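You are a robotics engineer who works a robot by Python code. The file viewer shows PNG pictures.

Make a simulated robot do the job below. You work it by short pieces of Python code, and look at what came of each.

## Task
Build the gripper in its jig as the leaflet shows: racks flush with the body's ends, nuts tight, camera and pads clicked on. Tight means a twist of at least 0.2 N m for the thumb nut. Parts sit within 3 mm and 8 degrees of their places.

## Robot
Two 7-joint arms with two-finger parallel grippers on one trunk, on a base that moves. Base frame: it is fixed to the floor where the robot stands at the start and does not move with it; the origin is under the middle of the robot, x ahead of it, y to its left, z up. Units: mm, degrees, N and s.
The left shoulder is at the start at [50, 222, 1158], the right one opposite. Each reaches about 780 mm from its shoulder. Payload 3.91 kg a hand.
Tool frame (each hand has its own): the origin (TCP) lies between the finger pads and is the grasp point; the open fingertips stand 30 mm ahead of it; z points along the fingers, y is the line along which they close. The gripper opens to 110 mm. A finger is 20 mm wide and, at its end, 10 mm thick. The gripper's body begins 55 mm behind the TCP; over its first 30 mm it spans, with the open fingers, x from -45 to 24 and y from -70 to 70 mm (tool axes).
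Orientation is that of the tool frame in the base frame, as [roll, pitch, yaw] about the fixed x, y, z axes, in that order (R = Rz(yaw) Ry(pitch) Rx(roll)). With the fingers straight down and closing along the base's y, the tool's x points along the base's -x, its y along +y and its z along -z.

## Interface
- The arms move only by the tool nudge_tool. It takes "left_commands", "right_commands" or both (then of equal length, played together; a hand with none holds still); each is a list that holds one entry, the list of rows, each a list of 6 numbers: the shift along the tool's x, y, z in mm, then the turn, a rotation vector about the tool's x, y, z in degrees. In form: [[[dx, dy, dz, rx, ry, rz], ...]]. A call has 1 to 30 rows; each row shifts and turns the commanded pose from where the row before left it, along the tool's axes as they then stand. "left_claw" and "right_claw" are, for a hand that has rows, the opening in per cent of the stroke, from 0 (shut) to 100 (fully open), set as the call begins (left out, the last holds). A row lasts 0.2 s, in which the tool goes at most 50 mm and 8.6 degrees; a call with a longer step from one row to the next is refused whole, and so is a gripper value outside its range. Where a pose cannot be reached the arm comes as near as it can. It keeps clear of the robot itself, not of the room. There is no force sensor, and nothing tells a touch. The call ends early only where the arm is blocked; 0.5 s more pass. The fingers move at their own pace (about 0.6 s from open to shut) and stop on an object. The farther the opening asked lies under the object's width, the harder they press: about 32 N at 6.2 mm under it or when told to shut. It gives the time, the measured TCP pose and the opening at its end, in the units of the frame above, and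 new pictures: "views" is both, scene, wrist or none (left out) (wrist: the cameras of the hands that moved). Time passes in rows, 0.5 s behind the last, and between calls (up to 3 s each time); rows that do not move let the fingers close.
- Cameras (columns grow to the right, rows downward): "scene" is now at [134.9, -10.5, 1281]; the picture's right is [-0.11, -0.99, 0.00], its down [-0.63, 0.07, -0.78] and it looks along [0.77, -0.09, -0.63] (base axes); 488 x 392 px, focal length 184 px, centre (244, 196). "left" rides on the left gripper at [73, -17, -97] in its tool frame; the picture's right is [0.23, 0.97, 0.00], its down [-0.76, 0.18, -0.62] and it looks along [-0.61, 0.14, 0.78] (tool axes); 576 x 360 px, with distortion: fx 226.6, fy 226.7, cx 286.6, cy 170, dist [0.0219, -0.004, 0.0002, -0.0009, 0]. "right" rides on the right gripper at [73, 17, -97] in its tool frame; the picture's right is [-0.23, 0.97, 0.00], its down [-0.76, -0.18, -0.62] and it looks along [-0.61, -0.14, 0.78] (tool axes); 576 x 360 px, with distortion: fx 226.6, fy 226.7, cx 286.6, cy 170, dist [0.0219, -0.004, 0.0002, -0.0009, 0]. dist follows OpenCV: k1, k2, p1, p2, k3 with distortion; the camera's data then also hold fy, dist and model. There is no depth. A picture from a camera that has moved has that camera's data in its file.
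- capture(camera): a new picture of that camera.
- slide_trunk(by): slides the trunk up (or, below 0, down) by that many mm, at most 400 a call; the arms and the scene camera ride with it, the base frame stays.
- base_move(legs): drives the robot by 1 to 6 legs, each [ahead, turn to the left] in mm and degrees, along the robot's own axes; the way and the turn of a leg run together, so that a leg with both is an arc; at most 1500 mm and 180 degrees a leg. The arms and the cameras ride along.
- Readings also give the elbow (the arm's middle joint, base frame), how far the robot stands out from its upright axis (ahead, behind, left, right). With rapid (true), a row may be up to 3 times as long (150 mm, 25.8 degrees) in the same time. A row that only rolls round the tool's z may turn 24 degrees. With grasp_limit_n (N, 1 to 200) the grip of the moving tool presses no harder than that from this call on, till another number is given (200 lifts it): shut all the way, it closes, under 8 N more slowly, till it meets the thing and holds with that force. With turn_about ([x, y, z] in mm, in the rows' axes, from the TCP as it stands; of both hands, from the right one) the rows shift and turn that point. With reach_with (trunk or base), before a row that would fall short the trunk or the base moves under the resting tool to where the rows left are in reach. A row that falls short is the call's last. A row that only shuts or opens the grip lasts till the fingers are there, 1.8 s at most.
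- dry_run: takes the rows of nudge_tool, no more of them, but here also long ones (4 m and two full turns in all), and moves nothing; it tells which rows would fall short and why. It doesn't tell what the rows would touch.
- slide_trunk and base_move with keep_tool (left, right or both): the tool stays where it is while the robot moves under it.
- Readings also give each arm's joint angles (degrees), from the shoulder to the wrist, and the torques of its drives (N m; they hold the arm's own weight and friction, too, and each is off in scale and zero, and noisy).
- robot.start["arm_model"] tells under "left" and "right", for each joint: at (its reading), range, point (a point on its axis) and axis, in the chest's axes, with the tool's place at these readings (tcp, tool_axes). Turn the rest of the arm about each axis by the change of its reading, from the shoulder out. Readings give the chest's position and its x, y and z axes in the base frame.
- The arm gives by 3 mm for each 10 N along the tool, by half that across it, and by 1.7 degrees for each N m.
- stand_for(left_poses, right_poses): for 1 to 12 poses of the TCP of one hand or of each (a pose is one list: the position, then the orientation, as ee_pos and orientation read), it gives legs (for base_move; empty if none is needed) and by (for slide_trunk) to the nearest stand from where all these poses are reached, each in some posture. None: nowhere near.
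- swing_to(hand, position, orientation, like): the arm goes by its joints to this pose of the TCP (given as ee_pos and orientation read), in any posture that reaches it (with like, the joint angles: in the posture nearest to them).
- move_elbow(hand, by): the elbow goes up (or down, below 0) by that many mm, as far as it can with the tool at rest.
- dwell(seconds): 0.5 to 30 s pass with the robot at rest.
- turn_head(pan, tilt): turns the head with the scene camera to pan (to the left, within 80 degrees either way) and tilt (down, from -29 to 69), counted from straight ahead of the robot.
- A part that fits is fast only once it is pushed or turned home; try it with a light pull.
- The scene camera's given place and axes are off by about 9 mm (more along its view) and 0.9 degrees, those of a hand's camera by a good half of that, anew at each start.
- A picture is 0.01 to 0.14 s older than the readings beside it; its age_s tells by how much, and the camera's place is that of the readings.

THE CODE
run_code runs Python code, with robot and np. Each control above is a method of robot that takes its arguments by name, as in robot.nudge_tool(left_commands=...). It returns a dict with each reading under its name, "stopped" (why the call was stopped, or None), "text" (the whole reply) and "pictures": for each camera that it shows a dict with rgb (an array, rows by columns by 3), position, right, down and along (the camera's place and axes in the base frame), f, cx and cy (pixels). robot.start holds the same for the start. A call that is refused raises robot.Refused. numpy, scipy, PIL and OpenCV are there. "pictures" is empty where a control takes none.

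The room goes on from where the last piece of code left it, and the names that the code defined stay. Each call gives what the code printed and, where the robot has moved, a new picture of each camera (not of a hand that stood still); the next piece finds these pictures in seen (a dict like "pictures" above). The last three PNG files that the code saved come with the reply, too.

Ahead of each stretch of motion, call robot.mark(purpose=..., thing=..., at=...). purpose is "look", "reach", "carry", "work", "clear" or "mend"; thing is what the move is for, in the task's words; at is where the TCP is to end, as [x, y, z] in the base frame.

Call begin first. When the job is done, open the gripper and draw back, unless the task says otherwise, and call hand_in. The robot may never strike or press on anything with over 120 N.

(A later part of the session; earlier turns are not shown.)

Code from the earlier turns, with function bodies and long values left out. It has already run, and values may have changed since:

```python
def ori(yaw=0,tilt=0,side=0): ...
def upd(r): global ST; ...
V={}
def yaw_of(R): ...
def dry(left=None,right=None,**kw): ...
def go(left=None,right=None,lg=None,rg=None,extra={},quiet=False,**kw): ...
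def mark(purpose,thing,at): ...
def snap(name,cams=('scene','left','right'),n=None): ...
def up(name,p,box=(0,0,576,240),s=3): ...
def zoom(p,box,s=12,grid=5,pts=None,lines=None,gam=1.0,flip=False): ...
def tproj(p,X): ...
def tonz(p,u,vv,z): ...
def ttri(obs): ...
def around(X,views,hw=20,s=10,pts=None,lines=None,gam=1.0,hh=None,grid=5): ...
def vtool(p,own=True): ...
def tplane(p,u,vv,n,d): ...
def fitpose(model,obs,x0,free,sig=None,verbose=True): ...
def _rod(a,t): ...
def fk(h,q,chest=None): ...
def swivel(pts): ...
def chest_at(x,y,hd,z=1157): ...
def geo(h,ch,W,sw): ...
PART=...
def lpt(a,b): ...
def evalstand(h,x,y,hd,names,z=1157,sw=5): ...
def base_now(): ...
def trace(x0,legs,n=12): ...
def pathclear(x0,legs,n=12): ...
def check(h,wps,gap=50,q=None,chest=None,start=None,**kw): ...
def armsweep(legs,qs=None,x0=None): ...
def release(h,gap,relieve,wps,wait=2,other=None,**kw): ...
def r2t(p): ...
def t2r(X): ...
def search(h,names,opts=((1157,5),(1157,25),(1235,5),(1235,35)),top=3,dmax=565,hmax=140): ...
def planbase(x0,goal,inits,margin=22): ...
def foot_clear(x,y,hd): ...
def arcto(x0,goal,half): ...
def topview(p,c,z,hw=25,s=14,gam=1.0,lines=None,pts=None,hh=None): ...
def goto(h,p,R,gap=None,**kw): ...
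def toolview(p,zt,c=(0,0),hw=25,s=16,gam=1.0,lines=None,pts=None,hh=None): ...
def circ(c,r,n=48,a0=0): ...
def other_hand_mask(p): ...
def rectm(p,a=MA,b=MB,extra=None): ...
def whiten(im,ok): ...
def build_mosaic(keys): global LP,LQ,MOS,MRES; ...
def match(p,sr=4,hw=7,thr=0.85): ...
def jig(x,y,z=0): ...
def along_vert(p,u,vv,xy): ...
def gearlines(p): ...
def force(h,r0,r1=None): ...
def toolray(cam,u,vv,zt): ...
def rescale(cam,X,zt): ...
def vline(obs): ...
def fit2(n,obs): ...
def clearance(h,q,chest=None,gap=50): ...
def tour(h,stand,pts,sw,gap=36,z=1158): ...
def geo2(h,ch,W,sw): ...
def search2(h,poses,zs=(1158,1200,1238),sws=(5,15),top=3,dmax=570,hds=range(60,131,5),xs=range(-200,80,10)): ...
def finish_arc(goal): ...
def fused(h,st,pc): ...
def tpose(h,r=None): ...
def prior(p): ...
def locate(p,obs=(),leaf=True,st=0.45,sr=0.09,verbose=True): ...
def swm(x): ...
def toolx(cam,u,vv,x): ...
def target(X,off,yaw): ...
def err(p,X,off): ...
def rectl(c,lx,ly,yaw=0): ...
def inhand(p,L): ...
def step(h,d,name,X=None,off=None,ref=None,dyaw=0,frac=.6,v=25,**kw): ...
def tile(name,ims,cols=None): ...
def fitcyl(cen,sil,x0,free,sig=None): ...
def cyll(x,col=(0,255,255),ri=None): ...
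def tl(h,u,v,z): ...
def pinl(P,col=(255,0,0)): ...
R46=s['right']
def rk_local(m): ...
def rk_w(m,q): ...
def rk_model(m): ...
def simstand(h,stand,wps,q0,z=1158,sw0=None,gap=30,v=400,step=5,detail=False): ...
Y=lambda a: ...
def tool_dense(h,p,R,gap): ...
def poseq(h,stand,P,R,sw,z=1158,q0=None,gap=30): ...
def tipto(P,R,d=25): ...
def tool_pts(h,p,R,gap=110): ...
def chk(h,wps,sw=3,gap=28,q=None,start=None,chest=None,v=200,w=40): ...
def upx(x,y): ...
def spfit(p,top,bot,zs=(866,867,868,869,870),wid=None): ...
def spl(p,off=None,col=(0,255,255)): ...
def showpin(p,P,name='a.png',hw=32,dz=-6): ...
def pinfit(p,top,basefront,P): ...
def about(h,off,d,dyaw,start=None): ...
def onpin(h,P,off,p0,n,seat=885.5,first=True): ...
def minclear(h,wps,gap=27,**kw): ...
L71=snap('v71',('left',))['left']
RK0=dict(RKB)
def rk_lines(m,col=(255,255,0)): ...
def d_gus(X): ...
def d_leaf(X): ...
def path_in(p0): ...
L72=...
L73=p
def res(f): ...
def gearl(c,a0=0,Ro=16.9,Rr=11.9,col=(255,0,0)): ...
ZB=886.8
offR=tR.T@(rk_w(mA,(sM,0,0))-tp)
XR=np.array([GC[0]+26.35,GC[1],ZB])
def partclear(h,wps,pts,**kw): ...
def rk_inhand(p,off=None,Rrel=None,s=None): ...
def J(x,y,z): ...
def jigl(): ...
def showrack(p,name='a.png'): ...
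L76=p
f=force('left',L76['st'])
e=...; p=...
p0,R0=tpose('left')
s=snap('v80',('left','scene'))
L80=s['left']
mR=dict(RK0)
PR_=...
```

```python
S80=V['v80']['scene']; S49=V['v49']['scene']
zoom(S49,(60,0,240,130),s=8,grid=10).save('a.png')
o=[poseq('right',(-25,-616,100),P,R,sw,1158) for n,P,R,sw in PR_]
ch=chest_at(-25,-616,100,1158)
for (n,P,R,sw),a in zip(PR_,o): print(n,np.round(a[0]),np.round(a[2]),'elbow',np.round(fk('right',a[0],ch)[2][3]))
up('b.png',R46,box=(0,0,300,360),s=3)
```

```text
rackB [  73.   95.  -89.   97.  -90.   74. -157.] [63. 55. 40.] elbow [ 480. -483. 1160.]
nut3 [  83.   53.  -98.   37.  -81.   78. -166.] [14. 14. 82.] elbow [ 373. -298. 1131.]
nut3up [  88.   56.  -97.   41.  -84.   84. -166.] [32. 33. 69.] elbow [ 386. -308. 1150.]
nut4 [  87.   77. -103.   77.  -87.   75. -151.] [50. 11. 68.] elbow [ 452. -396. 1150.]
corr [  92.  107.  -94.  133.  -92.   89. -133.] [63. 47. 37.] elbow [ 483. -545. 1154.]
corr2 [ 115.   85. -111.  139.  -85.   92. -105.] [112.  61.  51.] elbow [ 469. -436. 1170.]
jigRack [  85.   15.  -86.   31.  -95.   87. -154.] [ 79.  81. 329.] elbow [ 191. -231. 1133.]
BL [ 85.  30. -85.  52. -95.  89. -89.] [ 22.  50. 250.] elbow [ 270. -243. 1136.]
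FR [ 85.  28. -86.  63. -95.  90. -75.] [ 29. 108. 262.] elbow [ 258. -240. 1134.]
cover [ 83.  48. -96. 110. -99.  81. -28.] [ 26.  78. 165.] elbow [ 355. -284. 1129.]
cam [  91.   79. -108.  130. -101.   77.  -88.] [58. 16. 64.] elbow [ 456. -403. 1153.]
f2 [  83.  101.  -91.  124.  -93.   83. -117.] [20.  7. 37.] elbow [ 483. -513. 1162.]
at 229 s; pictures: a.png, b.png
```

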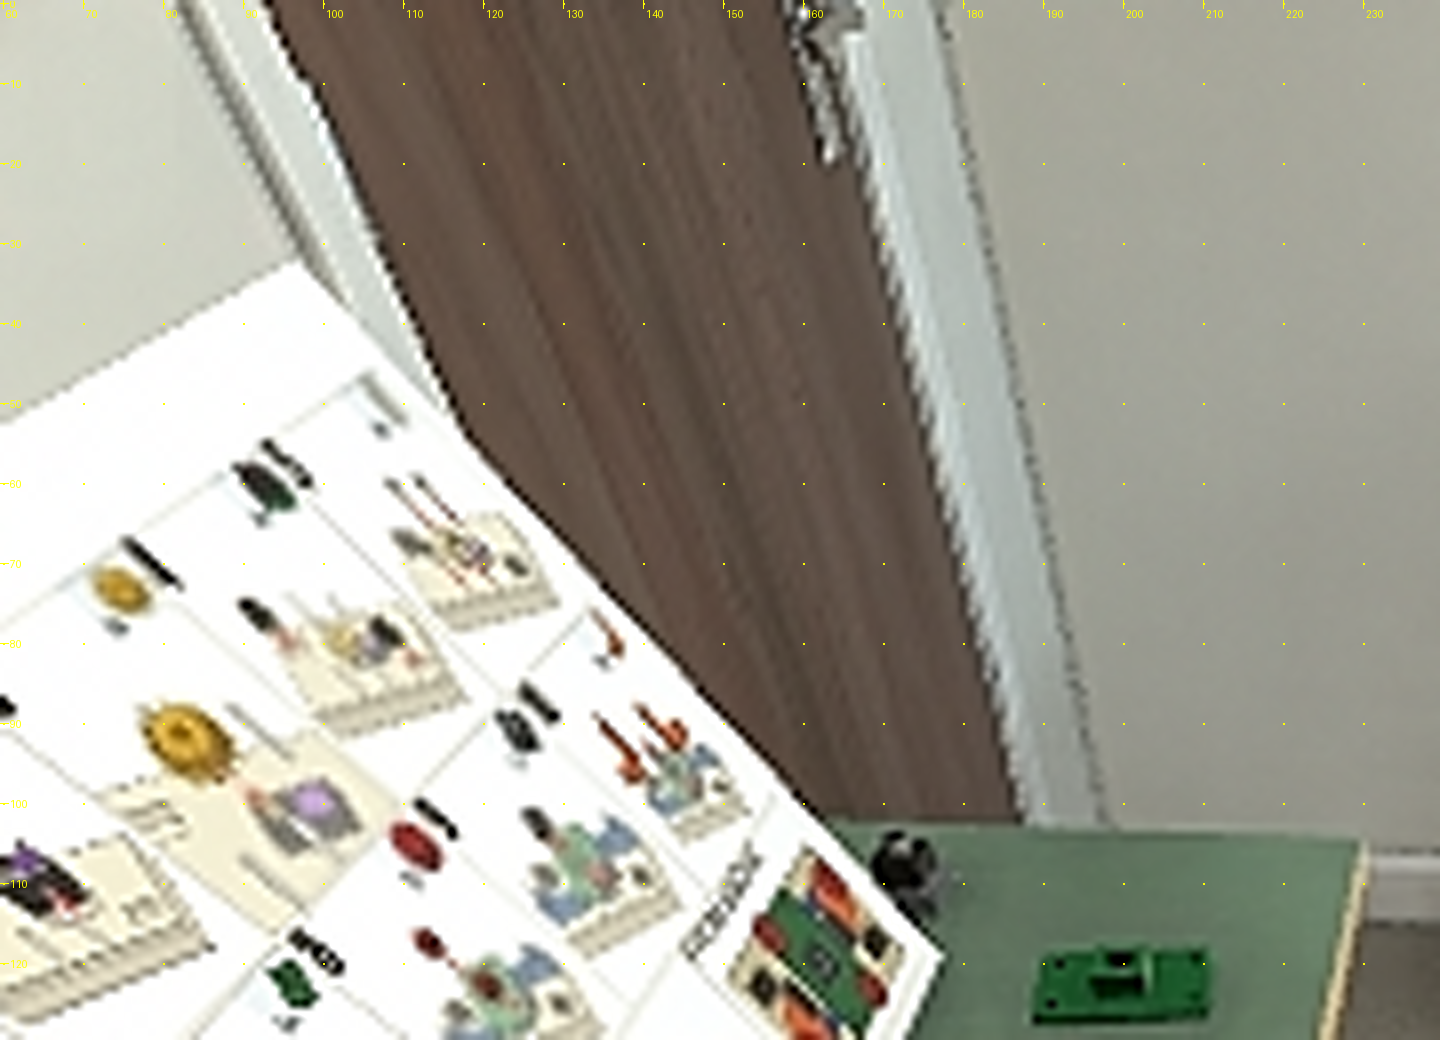

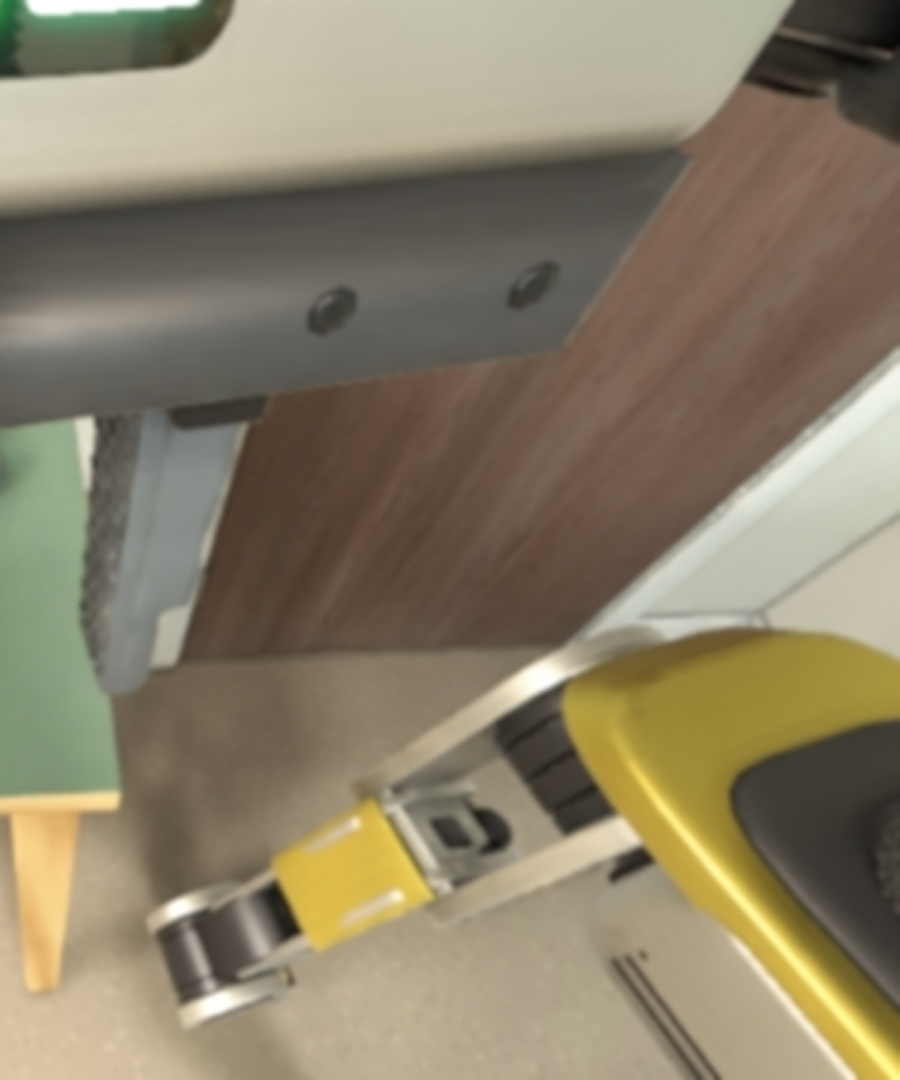

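```python
for uv in ((82,0),(97,32),(93,0),(163,19)): print(uv,np.round(tplane(S49,*uv,[1,0,0],580)))
STR=[-30,-616,101]; b=base_now(); print(foot_clear(*STR))
p0,R0=tpose('left')
for half in (-52,-54,-56,-58):
    legs=arcto(b,STR,half); print(half,np.round(legs,1).tolist(),pathclear(b,legs,30).min(0))
legs=arcto(b,STR,-56)
for ry in (184,140,94):
    P=r2t([310,160,1080]); Rp=ori(b[2]+ry,0)
    q=check('left',[(p0+[-10,30,40],R0),(P,Rp)],gap=24,v=220); armsweep(legs,{'left':q})
```

```text
(82, 0) [ 580. -548. 1127.]
(97, 32) [ 580. -542. 1033.]
(93, 0) [ 580. -616. 1118.]
(163, 19) [  580. -1324.   929.]
(np.float64(29.697937313312025), np.float64(1222.5859324528774))
-52 [[0.0, -43.7], [1380.1, 104.0], [0.0, 135.2]] [-14.5  49.7]
-54 [[0.0, -45.7], [1396.0, 108.0], [0.0, 133.2]] [-8.7 49.7]
-56 [[0.0, -47.7], [1412.7, 112.0], [0.0, 131.2]] [-2.8 49.7]
-58 [[0.0, -49.7], [1430.4, 116.0], [0.0, 129.2]] [ 3.  49.7]
left ik err 0.0 0.0 clear arm/tool/wall [ 40.7  78.5 208.9] joint margins [64. 52. 56. 15. 75. 16. 86.] end q [106.  50. -82. 129. -69.  99.  86.] elbow [ 306.8  294.5 1219.5]
left sweep clear arm/tool/wall [ 57.7 118.4 115.9] to the other leaflet tcp/elbow [698. 659.] elbow z 1220 end tcp [-243.8 -345.3 1080. ]
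right sweep clear arm/tool/wall [ 56.1 154.8  58.4] to the other leaflet tcp/elbow [726. 761.] elbow z 1208 end tcp [  30.8 -298.7 1077.5]
left ik err 0.0 0.0 clear arm/tool/wall [ 40.4  78.5 209.1] joint margins [ 65.  52.  56.  15.  75.  15. 130.] end q [105.  50. -80. 129. -69. 100.  42.] elbow [ 306.2  292.6 1214.7]
left sweep clear arm/tool/wall [ 53.1 141.4 114.5] to the other leaflet tcp/elbow [698. 661.] elbow z 1215 end tcp [-243.8 -345.3 1080. ]
right sweep clear arm/tool/wall [ 56.1 154.8  58.4] to the other leaflet tcp/elbow [726. 761.] elbow z 1208 end tcp [  30.8 -298.7 1077.5]
left ik err 0.0 0.0 clear arm/tool/wall [ 39.8  78.5 209.3] joint margins [ 67.  52.  56.  15.  75.  14. 143.] end q [103.  49. -79. 129. -70. 101.  -3.] elbow [ 305.5  290.7 1209.8]
left sweep clear arm/tool/wall [ 48.4 134.  113.1] to the other leaflet tcp/elbow [698. 663.] elbow z 1210 end tcp [-243.8 -345.3 1080. ]
right sweep clear arm/tool/wall [ 56.1 154.8  58.4] to the other leaflet tcp/elbow [726. 761.] elbow z 1208 end tcp [  30.8 -298.7 1077.5]
at 229 s; pictures: none, as the robot has not moved
```

```python
def tanarc(x0,g):
    d=np.array(g[:2])-x0[:2]; ch=np.degrees(np.arctan2(d[1],d[0])); half=(x0[2]-ch+180)%360-180
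    L=arcto(x0,[g[0],g[1],0],half)[1]; return L,np.array([g[0],g[1],x0[2]+L[1]])
def route(x0,W,half,goal):
    L=arcto(x0,[*W,0],half)[:2]; x1=np.array([*W,x0[2]+L[0][1]+L[1][1]]); l,x2=tanarc(x1,goal)
    return L+[l,[0.,float((goal[2]-x2[2]+180)%360-180)]]
for W in ((-115,-592),(-130,-585),(-150,-572),(-130,-592)):
    for half in (-54,-56):
        legs=route(b,W,half,STR); print(W,half,np.round(legs,1).tolist(),np.round([pathclear(b,legs,30)[i*30:(i+1)*30+1].min(0)[0] for i in range(4)],1))
```

```text
(-115, -592) -54 [[0.0, -49.7], [1364.9, 108.0], [90.2, 40.9], [0.0, 96.3]] [17.7 15.9 29.7 29.7]
(-115, -592) -56 [[0.0, -51.7], [1381.3, 112.0], [89.9, 36.9], [0.0, 98.3]] [19.2 18.9 29.7 29.7]
(-130, -585) -54 [[0.0, -50.5], [1356.9, 108.0], [106.8, 39.5], [0.0, 98.5]] [18.3 17.  29.7 29.7]
(-130, -585) -56 [[0.0, -52.5], [1373.2, 112.0], [106.4, 35.5], [0.0, 100.5]] [19.8 19.8 29.7 29.7]
(-150, -572) -54 [[0.0, -51.5], [1342.4, 108.0], [129.9, 35.7], [0.0, 103.3]] [19.1 18.5 29.7 29.7]
(-150, -572) -56 [[0.0, -53.5], [1358.5, 112.0], [129.5, 31.7], [0.0, 105.3]] [20.6 20.6 29.7 29.7]
(-130, -592) -54 [[0.0, -50.5], [1365.1, 108.0], [105.8, 46.9], [0.0, 91.0]] [18.3 17.  29.7 29.7]
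(-130, -592) -56 [[0.0, -52.5], [1381.4, 112.0], [105.3, 42.9], [0.0, 93.0]] [19.8 19.8 29.7 29.7]
at 229 s; pictures: none, as the robot has not moved
```

```python
b=base_now(); P=r2t([310,160,1080]); p0,R0=tpose('left')
mark('clear','rack',P)
go(left=[(p0+[-10,30,40],R0),(P,R0)],v=220)
WR=(-150,-572); legs=route(b,WR,-58,STR); print(np.round(legs,1).tolist(),pathclear(b,legs,30).min(0)); armsweep(legs)
mark('reach','rack',[442,-208,891])
r=upd(robot.base_move(legs=[legs[0],[legs[1][0]*.6,legs[1][1]*.6]])); print(r['stopped'],base_now())
b=base_now(); l1,x1=tanarc(b,WR); l2,x2=tanarc(x1,STR); L=[l1,l2,[0.,float(STR[2]-x2[2])]]; print(np.round(L,1).tolist(),pathclear(b,L,30).min(0)); armsweep(L)
```

```text
left [24.83, 258.64, 1077.72] read [  25.9  258.5 1077.3] yaw 89.56 z-axis [0.34, -0.42] gap 24.1 
   q [109.6, 49.7, -85.5, 129.3, -68.1, 97.0, 85.4] tq [7.82, -1.21, 4.64, -2.09, -0.06, 0.03, 0.09] elb [ 307.7  299.3 1229.5]
t 231.1 stopped None base [-110.2  579.6] -94.5 chest [-109.6  576.4 1155.7]
[[0.0, -55.5], [1375.4, 116.0], [129.1, 27.7], [0.0, 107.3]] [22.2 49.7]
left sweep clear arm/tool/wall [ 70.5 118.7 175.4] to the other leaflet tcp/elbow [700. 659.] elbow z 1227 end tcp [-243.9 -344.7 1078.1]
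right sweep clear arm/tool/wall [ 55. 155.  59.] to the other leaflet tcp/elbow [708. 722.] elbow z 1207 end tcp [  30.8 -298.7 1077.6]
None [-434.2 -111.4  -80.3]
[[554.7, 44.0], [129.5, 32.4], [0.0, 104.9]] [ 29.7 827.7]
left sweep clear arm/tool/wall [ 76.4 118.  181.9] to the other leaflet tcp/elbow [1221. 1066.] elbow z 1227 end tcp [-244.5 -345.4 1078.8]
right sweep clear arm/tool/wall [ 55.7 155.   58.8] to the other leaflet tcp/elbow [1244. 1202.] elbow z 1207 end tcp [  30.8 -298.7 1078.4]
at 238 s; pictures: scene, right, left
```

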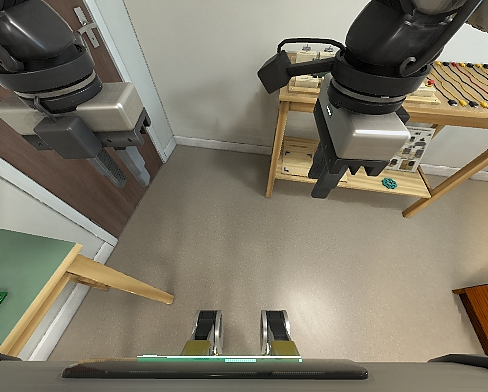

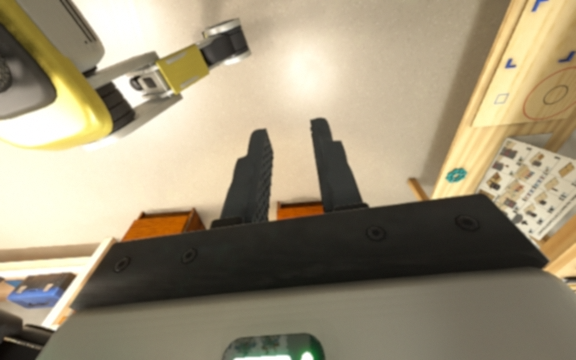

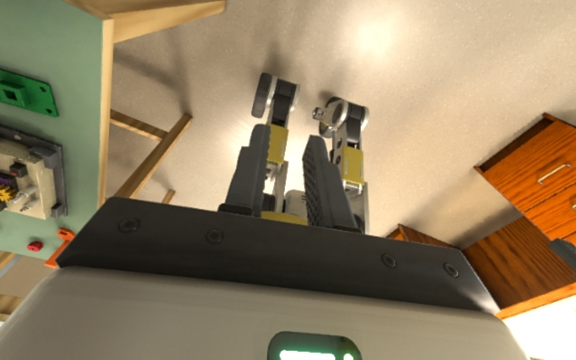

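```python
r=upd(robot.base_move(legs=L)); print(r['stopped'],base_now(),foot_clear(*base_now()))
s=snap('v81'); 
for c in s: locate(s[c])
R81=s['right']; S81=s['scene']; up('b.png',R81)
zoom(S81,(240,60,488,330),s=6,grid=20).save('a.png')
b=base_now()
o=[poseq('right',b,P,R,sw,1158) for n,P,R,sw in PR_]
for (n,P,R,sw),a in zip(PR_,o): print(n,round(a[1],1),np.round(a[0]),np.round(a[2]))
```

```text
None [ -35.4 -618.9   98.5] (np.float64(33.51257012400174), np.float64(1225.6359123877626))
('v81', 'scene') no landmarks; tool 
('v81', 'left') no landmarks; tool [-239.32, -339.69, 1078.08]
('v81', 'right') n 90 corr [-0.4  0.2  0.1] rms 0.16 pts [] tool [37.84, -302.3, 1076.85]
rackB 0.0 [  60.   92.  -75.   94.  -90.   74. -159.] [63. 55. 49.]
nut3 0.0 [  82.   47.  -98.   27.  -80.   79. -172.] [-4. 14. 82.]
nut3up 0.0 [  88.   51.  -97.   32.  -83.   84. -171.] [17. 33. 69.]
nut4 0.0 [  87.   74. -102.   73.  -86.   75. -153.] [50. 11. 77.]
corr 0.0 [  93.  105.  -94.  130.  -91.   89. -135.] [63. 47. 45.]
corr2 0.0 [ 112.   85. -107.  137.  -85.   92. -108.] [114.  61.  59.]
jigRack 0.0 [  85.   10.  -86.   22.  -95.   87. -160.] [102.  81. 338.]
BL 0.0 [ 85.  28. -85.  48. -95.  89. -92.] [ 36.  50. 264.]
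FR 0.0 [ 85.  26. -86.  60. -95.  89. -78.] [ 40. 108. 272.]
cover 0.0 [ 83.  48. -96. 108. -98.  81. -30.] [ 37.  78. 170.]
cam 0.1 [  91.   78. -107.  128. -100.   77.  -91.] [59. 16. 71.]
f2 0.0 [  82.   99.  -89.  121.  -93.   83. -119.] [20.  7. 45.]
at 247 s; pictures: scene, right, left, b.png, a.png
```

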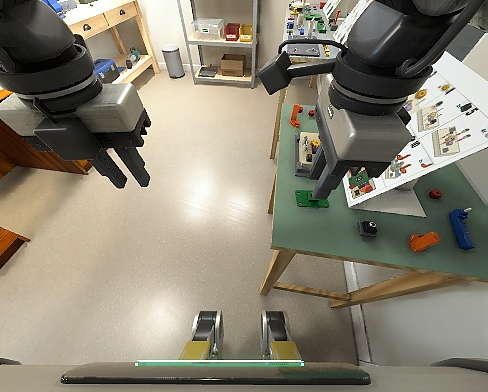

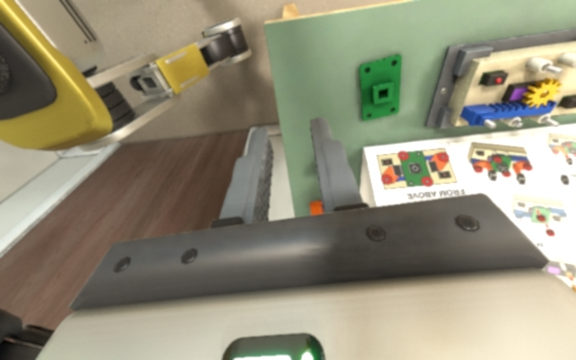

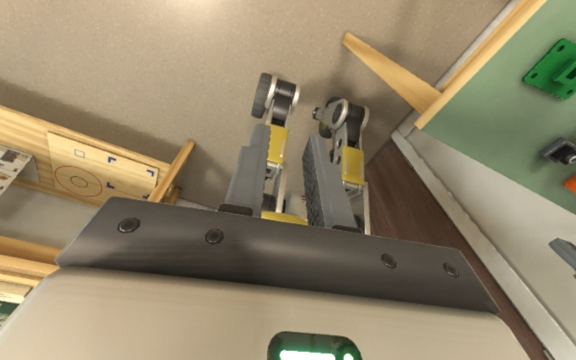

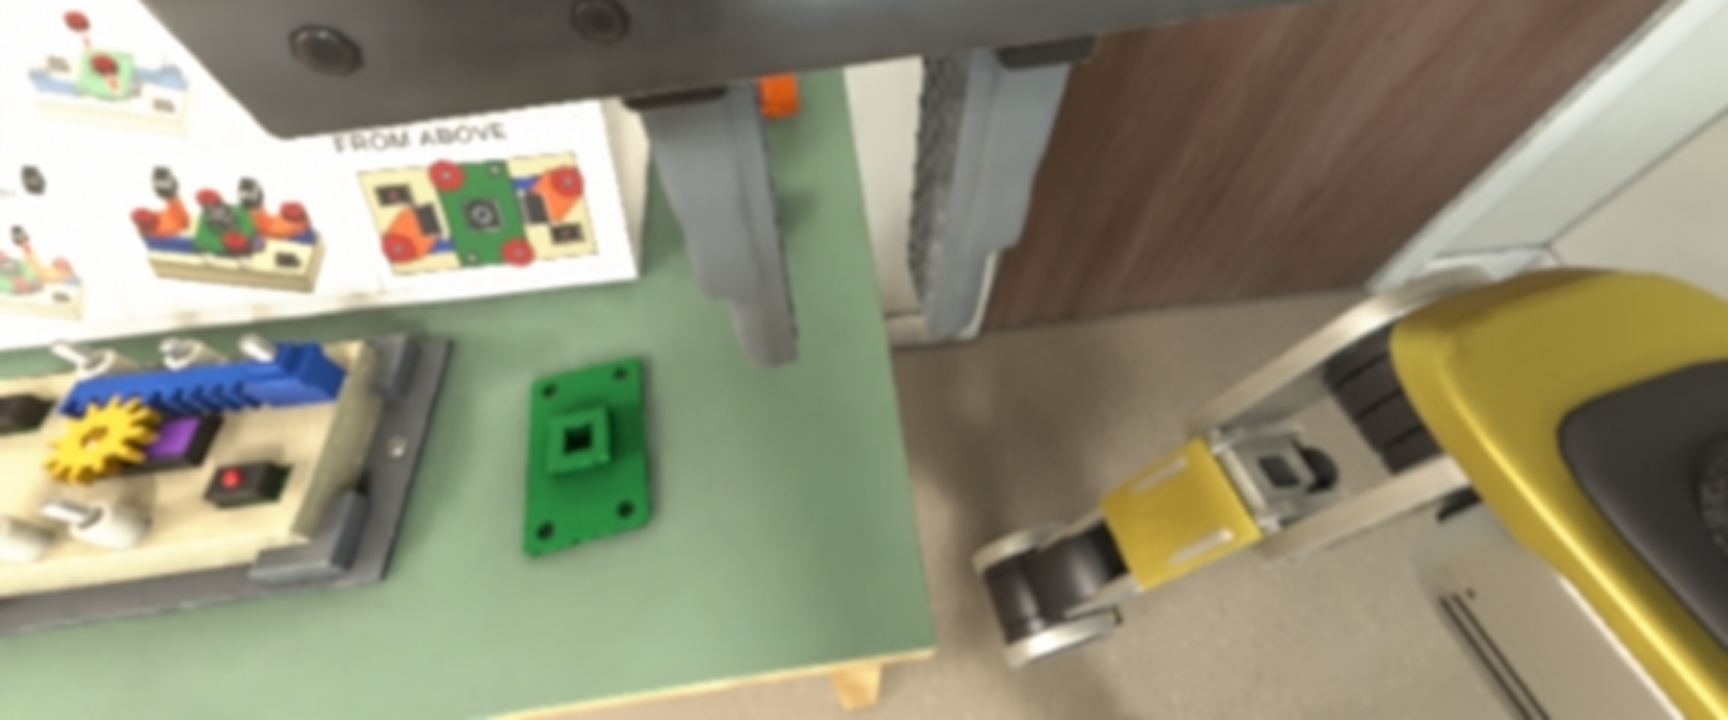

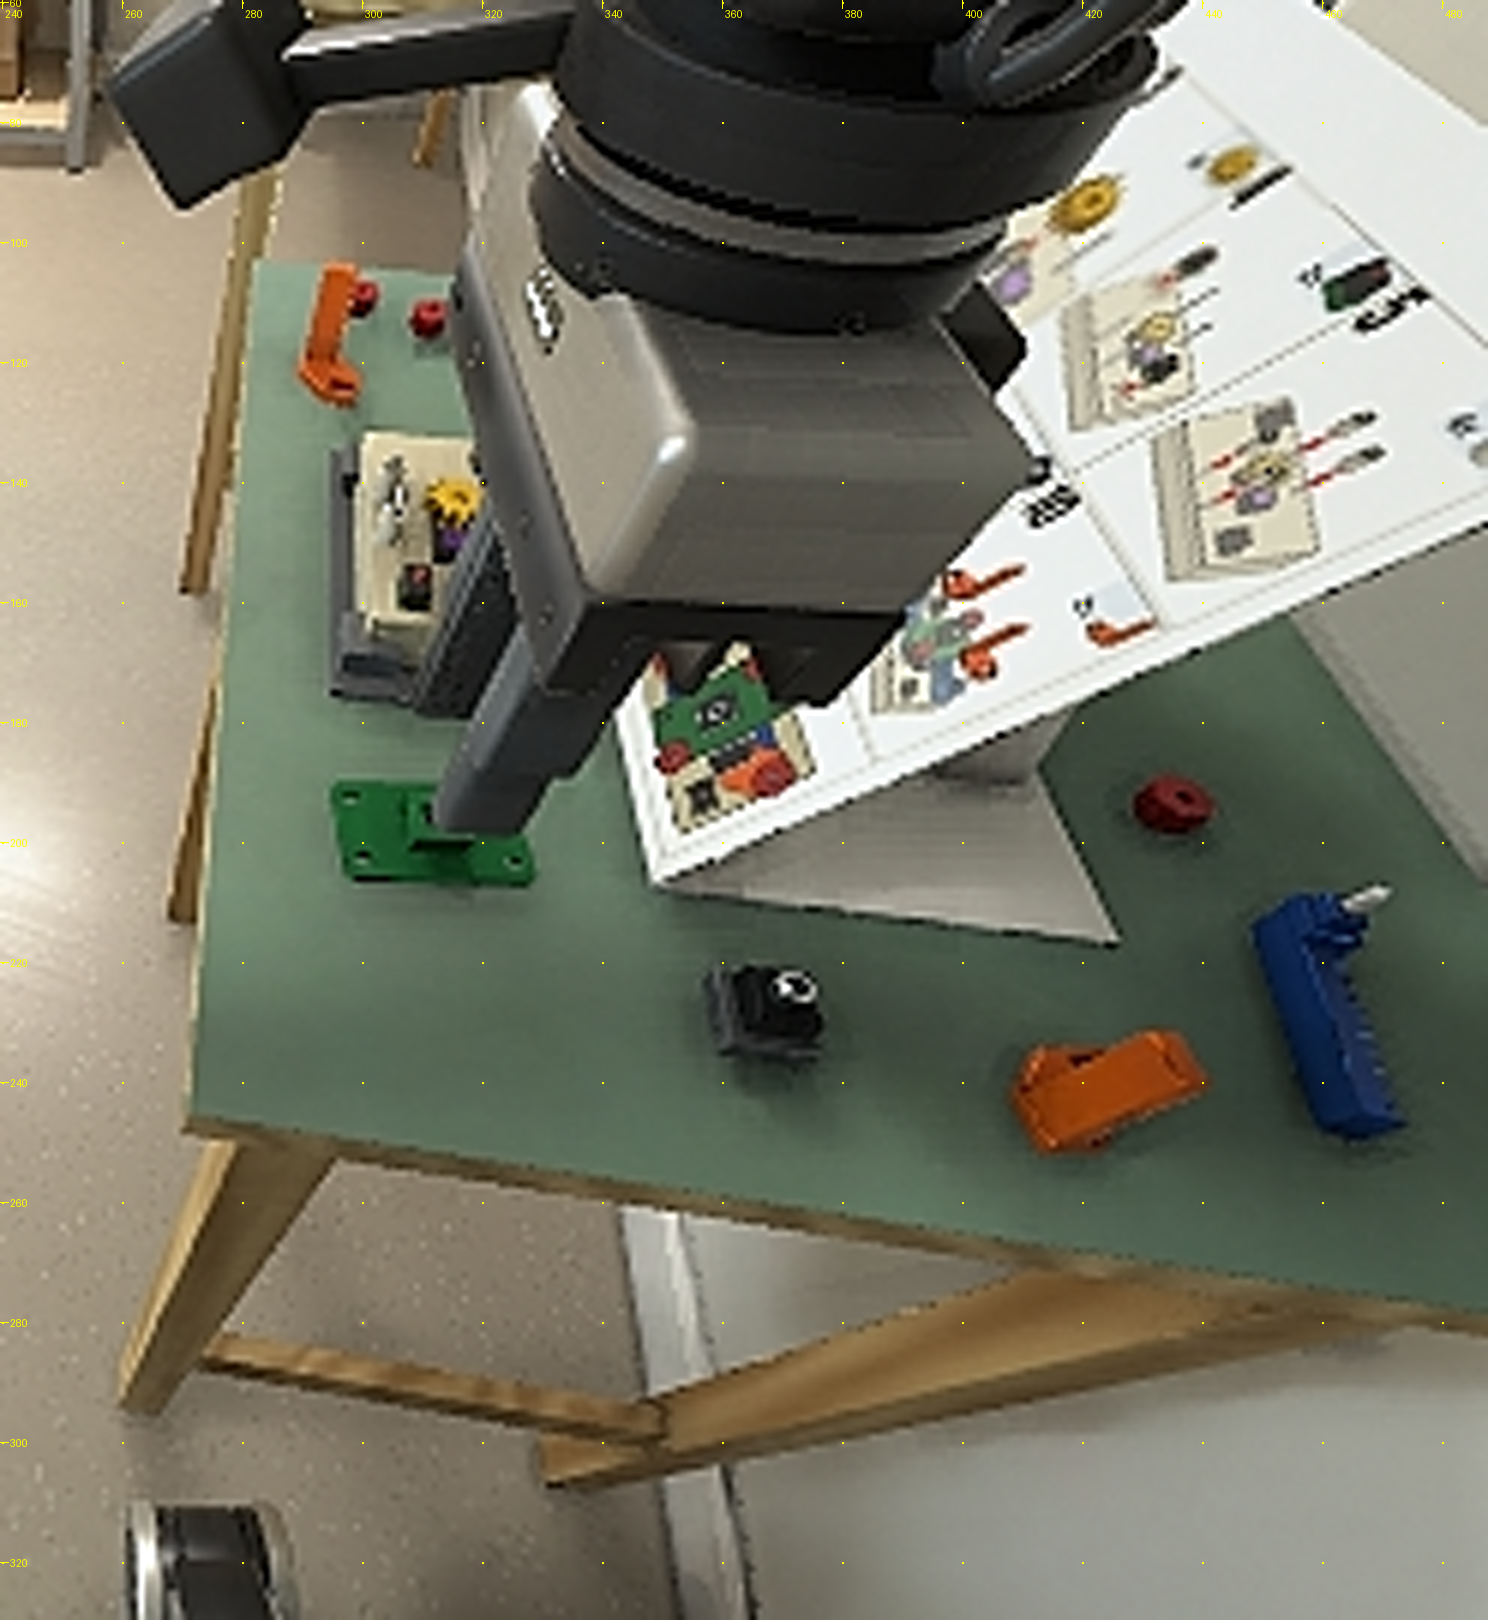

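```python
for hd in (101,102,103,104,105):
    o=[poseq('right',(b[0],b[1],hd),P,R,sw,1158) for n,P,R,sw in PR_]
    print(hd,[(PR_[i][0],round(o[i][2][0]),round(o[i][0][3]),round(o[i][1],1)) for i in (1,6,7,8,9,5)],round(min(a[2][2] for a in o)))
# tall things on the right
F2top=ttri([(S81,434,235),(L71,*upx(1735,20))]); print(tonz(S81,434,235,921),tonz(S81,415,243,860))
```

```text
101 [('nut3', 4, 33, np.float64(0.0)), ('jigRack', 78, 33, np.float64(0.0)), ('BL', 26, 53, np.float64(0.0)), ('FR', 31, 64, np.float64(0.1)), ('cover', 32, 111, np.float64(0.0)), ('corr2', 141, 139, np.float64(52.3))] 49
102 [('nut3', 7, 36, np.float64(0.0)), ('jigRack', 71, 36, np.float64(0.0)), ('BL', 22, 55, np.float64(0.0)), ('FR', 28, 66, np.float64(0.0)), ('cover', 30, 112, np.float64(0.0)), ('corr2', 114, 140, np.float64(0.0))] 50
103 [('nut3', 9, 38, np.float64(0.0)), ('jigRack', 65, 39, np.float64(0.0)), ('BL', 18, 56, np.float64(0.0)), ('FR', 25, 67, np.float64(0.0)), ('cover', 29, 113, np.float64(0.0)), ('corr2', 114, 140, np.float64(0.0))] 52
104 [('nut3', 11, 39, np.float64(0.0)), ('jigRack', 59, 42, np.float64(0.0)), ('BL', 15, 58, np.float64(0.0)), ('FR', 22, 69, np.float64(0.0)), ('cover', 27, 114, np.float64(0.0)), ('corr2', 114, 141, np.float64(0.0))] 54
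105 [('nut3', 12, 41, np.float64(0.0)), ('jigRack', 54, 44, np.float64(0.1)), ('BL', 12, 60, np.float64(0.1)), ('FR', 19, 70, np.float64(0.0)), ('cover', 26, 115, np.float64(0.0)), ('corr2', 115, 142, np.float64(0.0))] 56
[ 307.5 -287.9  921. ] [ 318.3 -279.1  860. ]
at 247 s; pictures: none, as the robot has not moved
```

```python
r=upd(robot.base_move(legs=[[0,3.7]])); print(r['stopped'],base_now())
mB=dict(RK0); mB.update(x=442.3,y=-172.9,z=850.3,yaw=-101.27)
GB=rk_w(mB,(36,7.05,18))+[0,0,20.7]; yB=78.73; print(GB)
wps=[([200,-285,1020],Y(45)),([330,-300,1000],Y(72)),([425,-265,975],Y(yB)),(GB+[0,-8,55],Y(yB)),(GB+[0,0,42],Y(yB),100)]
check('right',wps+[(GB,Y(yB))],gap=30,v=200,w=40); t=dry(right=wps+[(GB,Y(yB))],v=200,w=40); mc=minclear('right',wps,gap=30,v=200,w=40); print(mc)
if 'every row' in t and mc[0]>14:
    go(right=wps,rg=30,v=200,w=40)
    s=snap('v82',('right','scene')); R82=s['right']; locate(R82)
    tile('a.png',around(rk_w(mB,(55,7,18)),[R82],hw=40,hh=80,s=10,lines=rk_lines(mB),gam=.7)+around(rk_w(mB,(55,7,18)),[R82],hw=40,hh=80,s=10,gam=.7),2); up('b.png',R82)
```

```text
None [ -34.1 -617.7  102.7]
[ 442.2 -209.6  889. ]
right ik err 0.1 0.0 clear arm/tool/wall [48.4 23.6 50.5] joint margins [69. 34. 51.  5. 74. 13. 13.] end q [  79.   99.  -96.   96.  -90.   74. -159.] elbow [ 467.4 -485.6 1159.4]
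rows 17 every row is in reach
[  23.9  384.5 -279.9  985.6]
right [443.46, -210.62, 931.24] read [ 443.7 -211.8  931.2] yaw 78.66 z-axis [0.28, -0.13] gap 29.7 
   q [79.8, 101.4, -87.9, 98.0, -89.3, 82.1, -159.6] tq [3.33, 2.79, 6.15, -0.14, -0.08, -0.09, 0.03] elb [ 469.8 -497.5 1161.3]
t 251.7 stopped None base [ -34.1 -617.7] 102.7 chest [ -34.9 -618.4 1154.1]
('v82', 'right') no landmarks; tool [443.46, -210.61, 931.24]
at 252 s; pictures: scene, right, left, a.png, b.png
```

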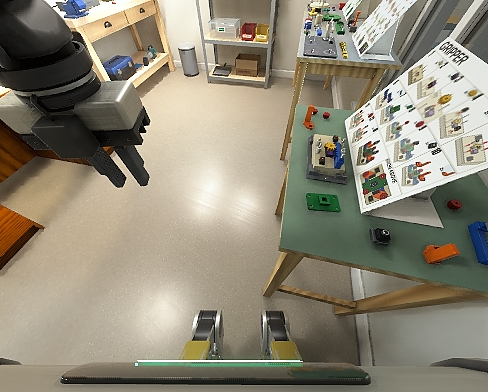

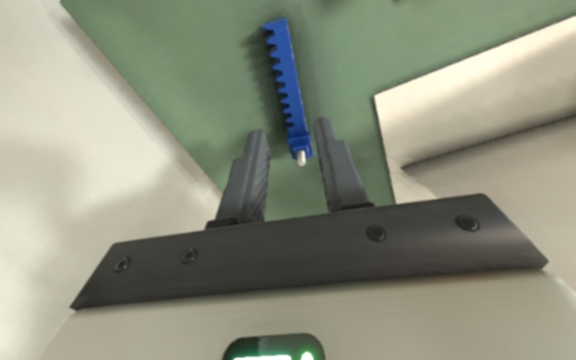

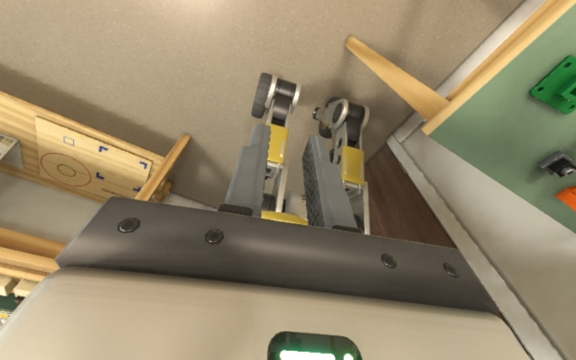

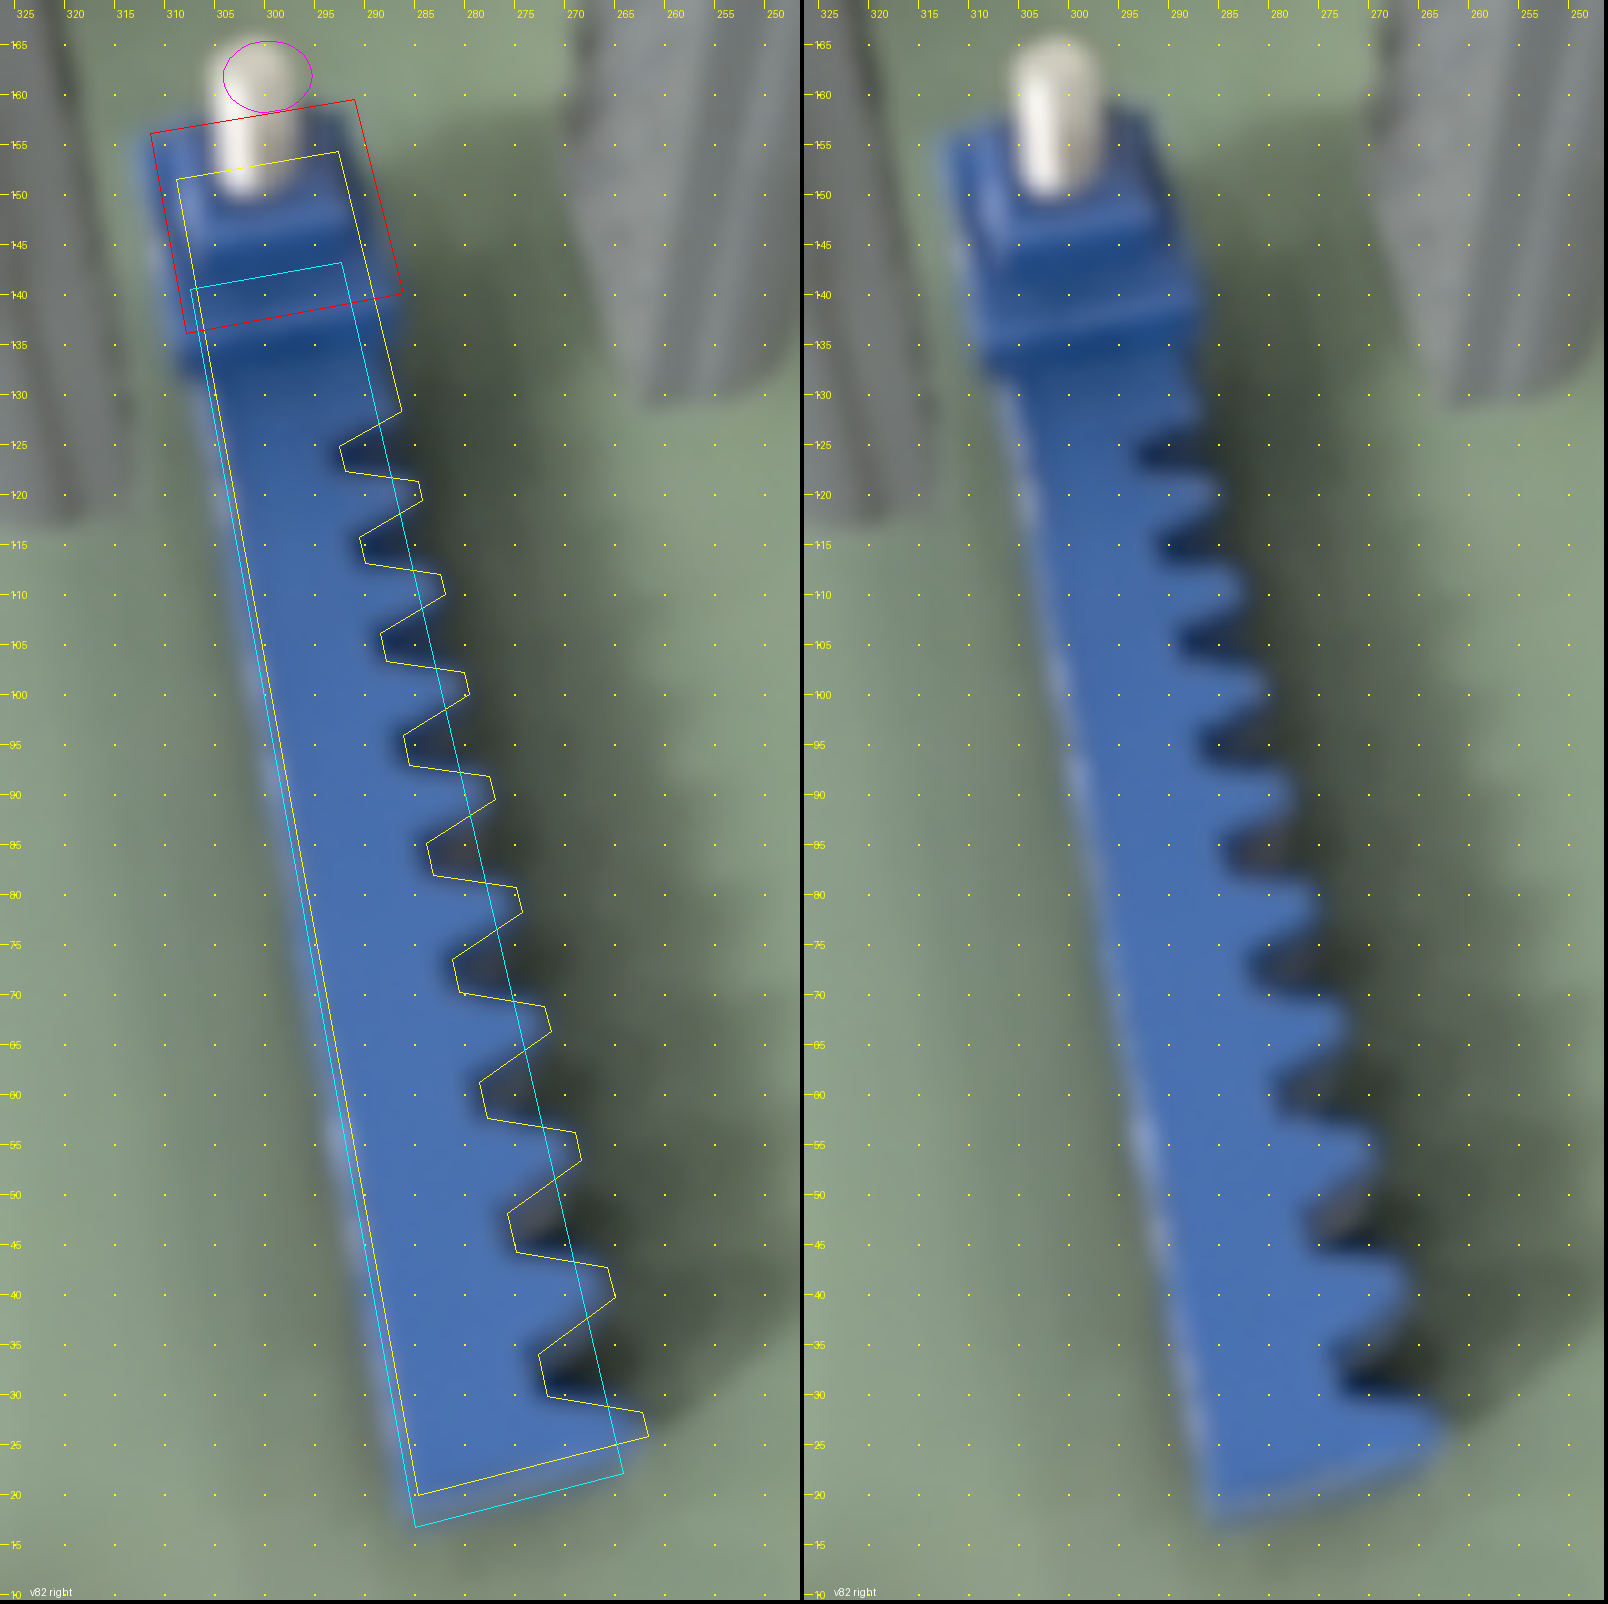

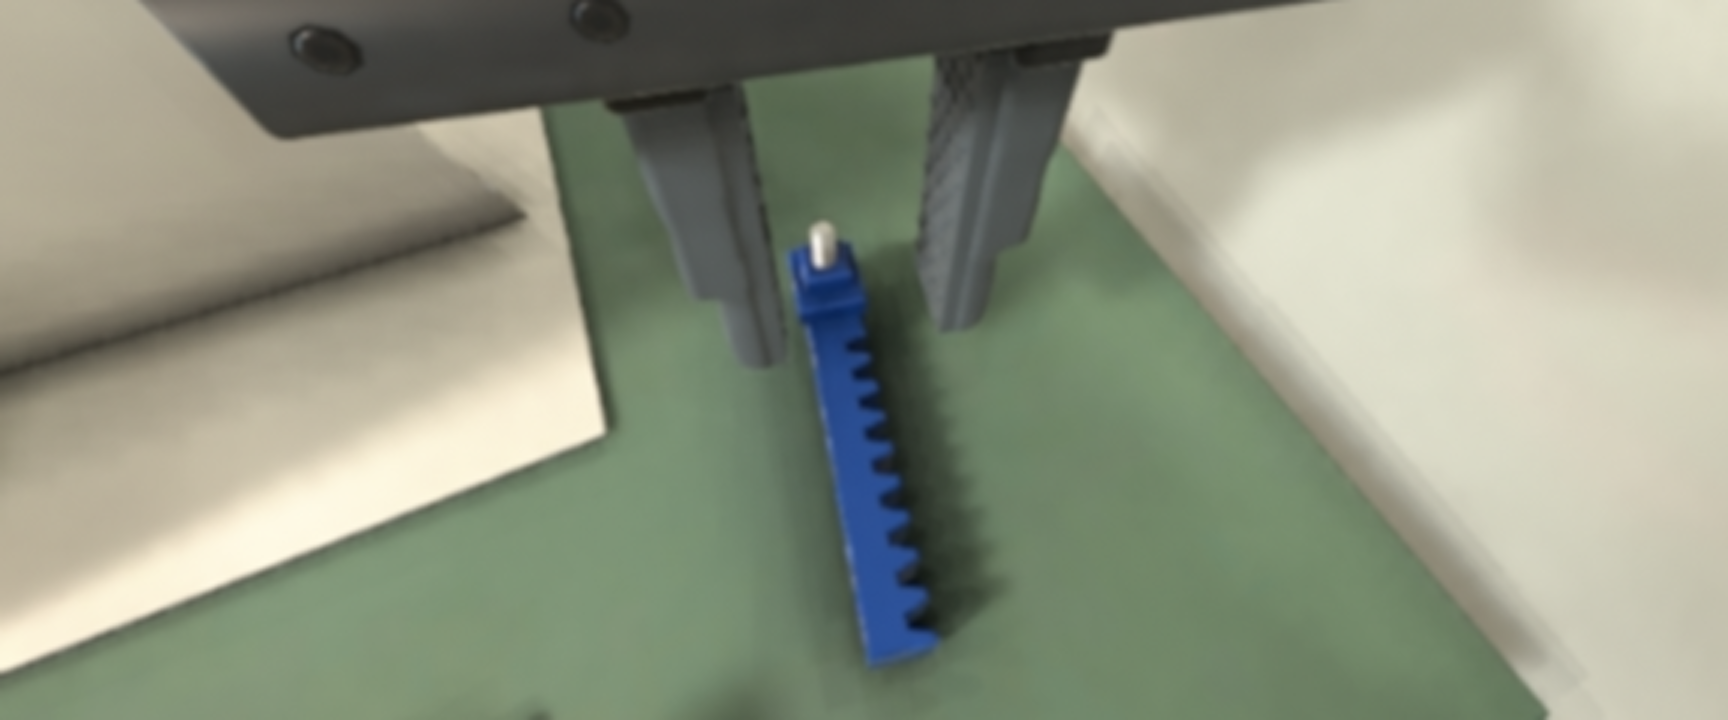

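```python
print('gusset',tonz(R82,*upx(525,213),853),'plate',tonz(R82,*upx(607,434),853))
o82=dict(g0=(293.3,123.7),g1=(291.2,114.7),g2=(289.2,105.2),g3=(287,95),g4=(284.6,84),g5=(282.2,72.6),g6=(279.5,60),g7=(276.4,46.8),g8=(273.4,32.6),pB=(312.8,155.8),pT=(292.2,159),qB=(309,135.5),stud=(301.2,162.3))
mB=fitpose(rk_model,[(R82,k,*v) for k,v in o82.items()],mB,['x','y','yaw','z'],sig={'z':.7})
tp,tR=vtool(R82); GB=rk_w(mB,(36,7.05,18))+[0,0,20.5]; dy=mB['yaw']+180-yaw_of(tR); print(GB-tp,dy)
p,e=step('right',GB-tp,'v83',v=60,frac=.5,dyaw=dy,ref=R82); R83=p
tile('a.png',around(rk_w(mB,(50,7,18)),[p],hw=40,hh=90,s=10,lines=rk_lines(mB),gam=.7)+around(rk_w(mB,(50,7,18)),[p],hw=40,hh=90,s=10,gam=.7),2)
```

```text
gusset [ 368.8 -108.5  853. ] plate [ 380.3 -193.6  853. ]
{'x': '441.42+-0.12', 'y': '-172.10+-0.11', 'yaw': '-100.98+-0.11', 'z': '849.65+-0.28'} res [ 0.1 -0.   0.2 -0.1  0.1 -0.2  0.  -0.2  0.  -0.1 -0.1 -0.2 -0.1  0.   0.   0.1 -0.1  0.1 -0.2  0.2  0.1  0.5  0.   0.6 -0.1 -0.5]
[ -2.    1.8 -43.1] 0.4085382007501295
right [441.26, -207.42, 888.88] read [ 441.5 -207.7  889.1] yaw 79.09 z-axis [0.29, -0.09] gap 29.7 
   q [76.0, 99.2, -92.3, 96.4, -89.8, 73.8, -159.4] tq [3.65, 2.73, 5.73, -0.48, 0.01, -0.06, 0.02] elb [ 466.6 -483.3 1159.3]
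t 253.1 stopped None base [ -34.1 -617.7] 102.7 chest [ -34.9 -618.4 1154.1]
('v83', 'right') no landmarks; tool [441.25, -207.42, 888.88]
force ([0.1, 0.2, 0.7], -0.0)
at 253 s; pictures: scene, right, a.png
```

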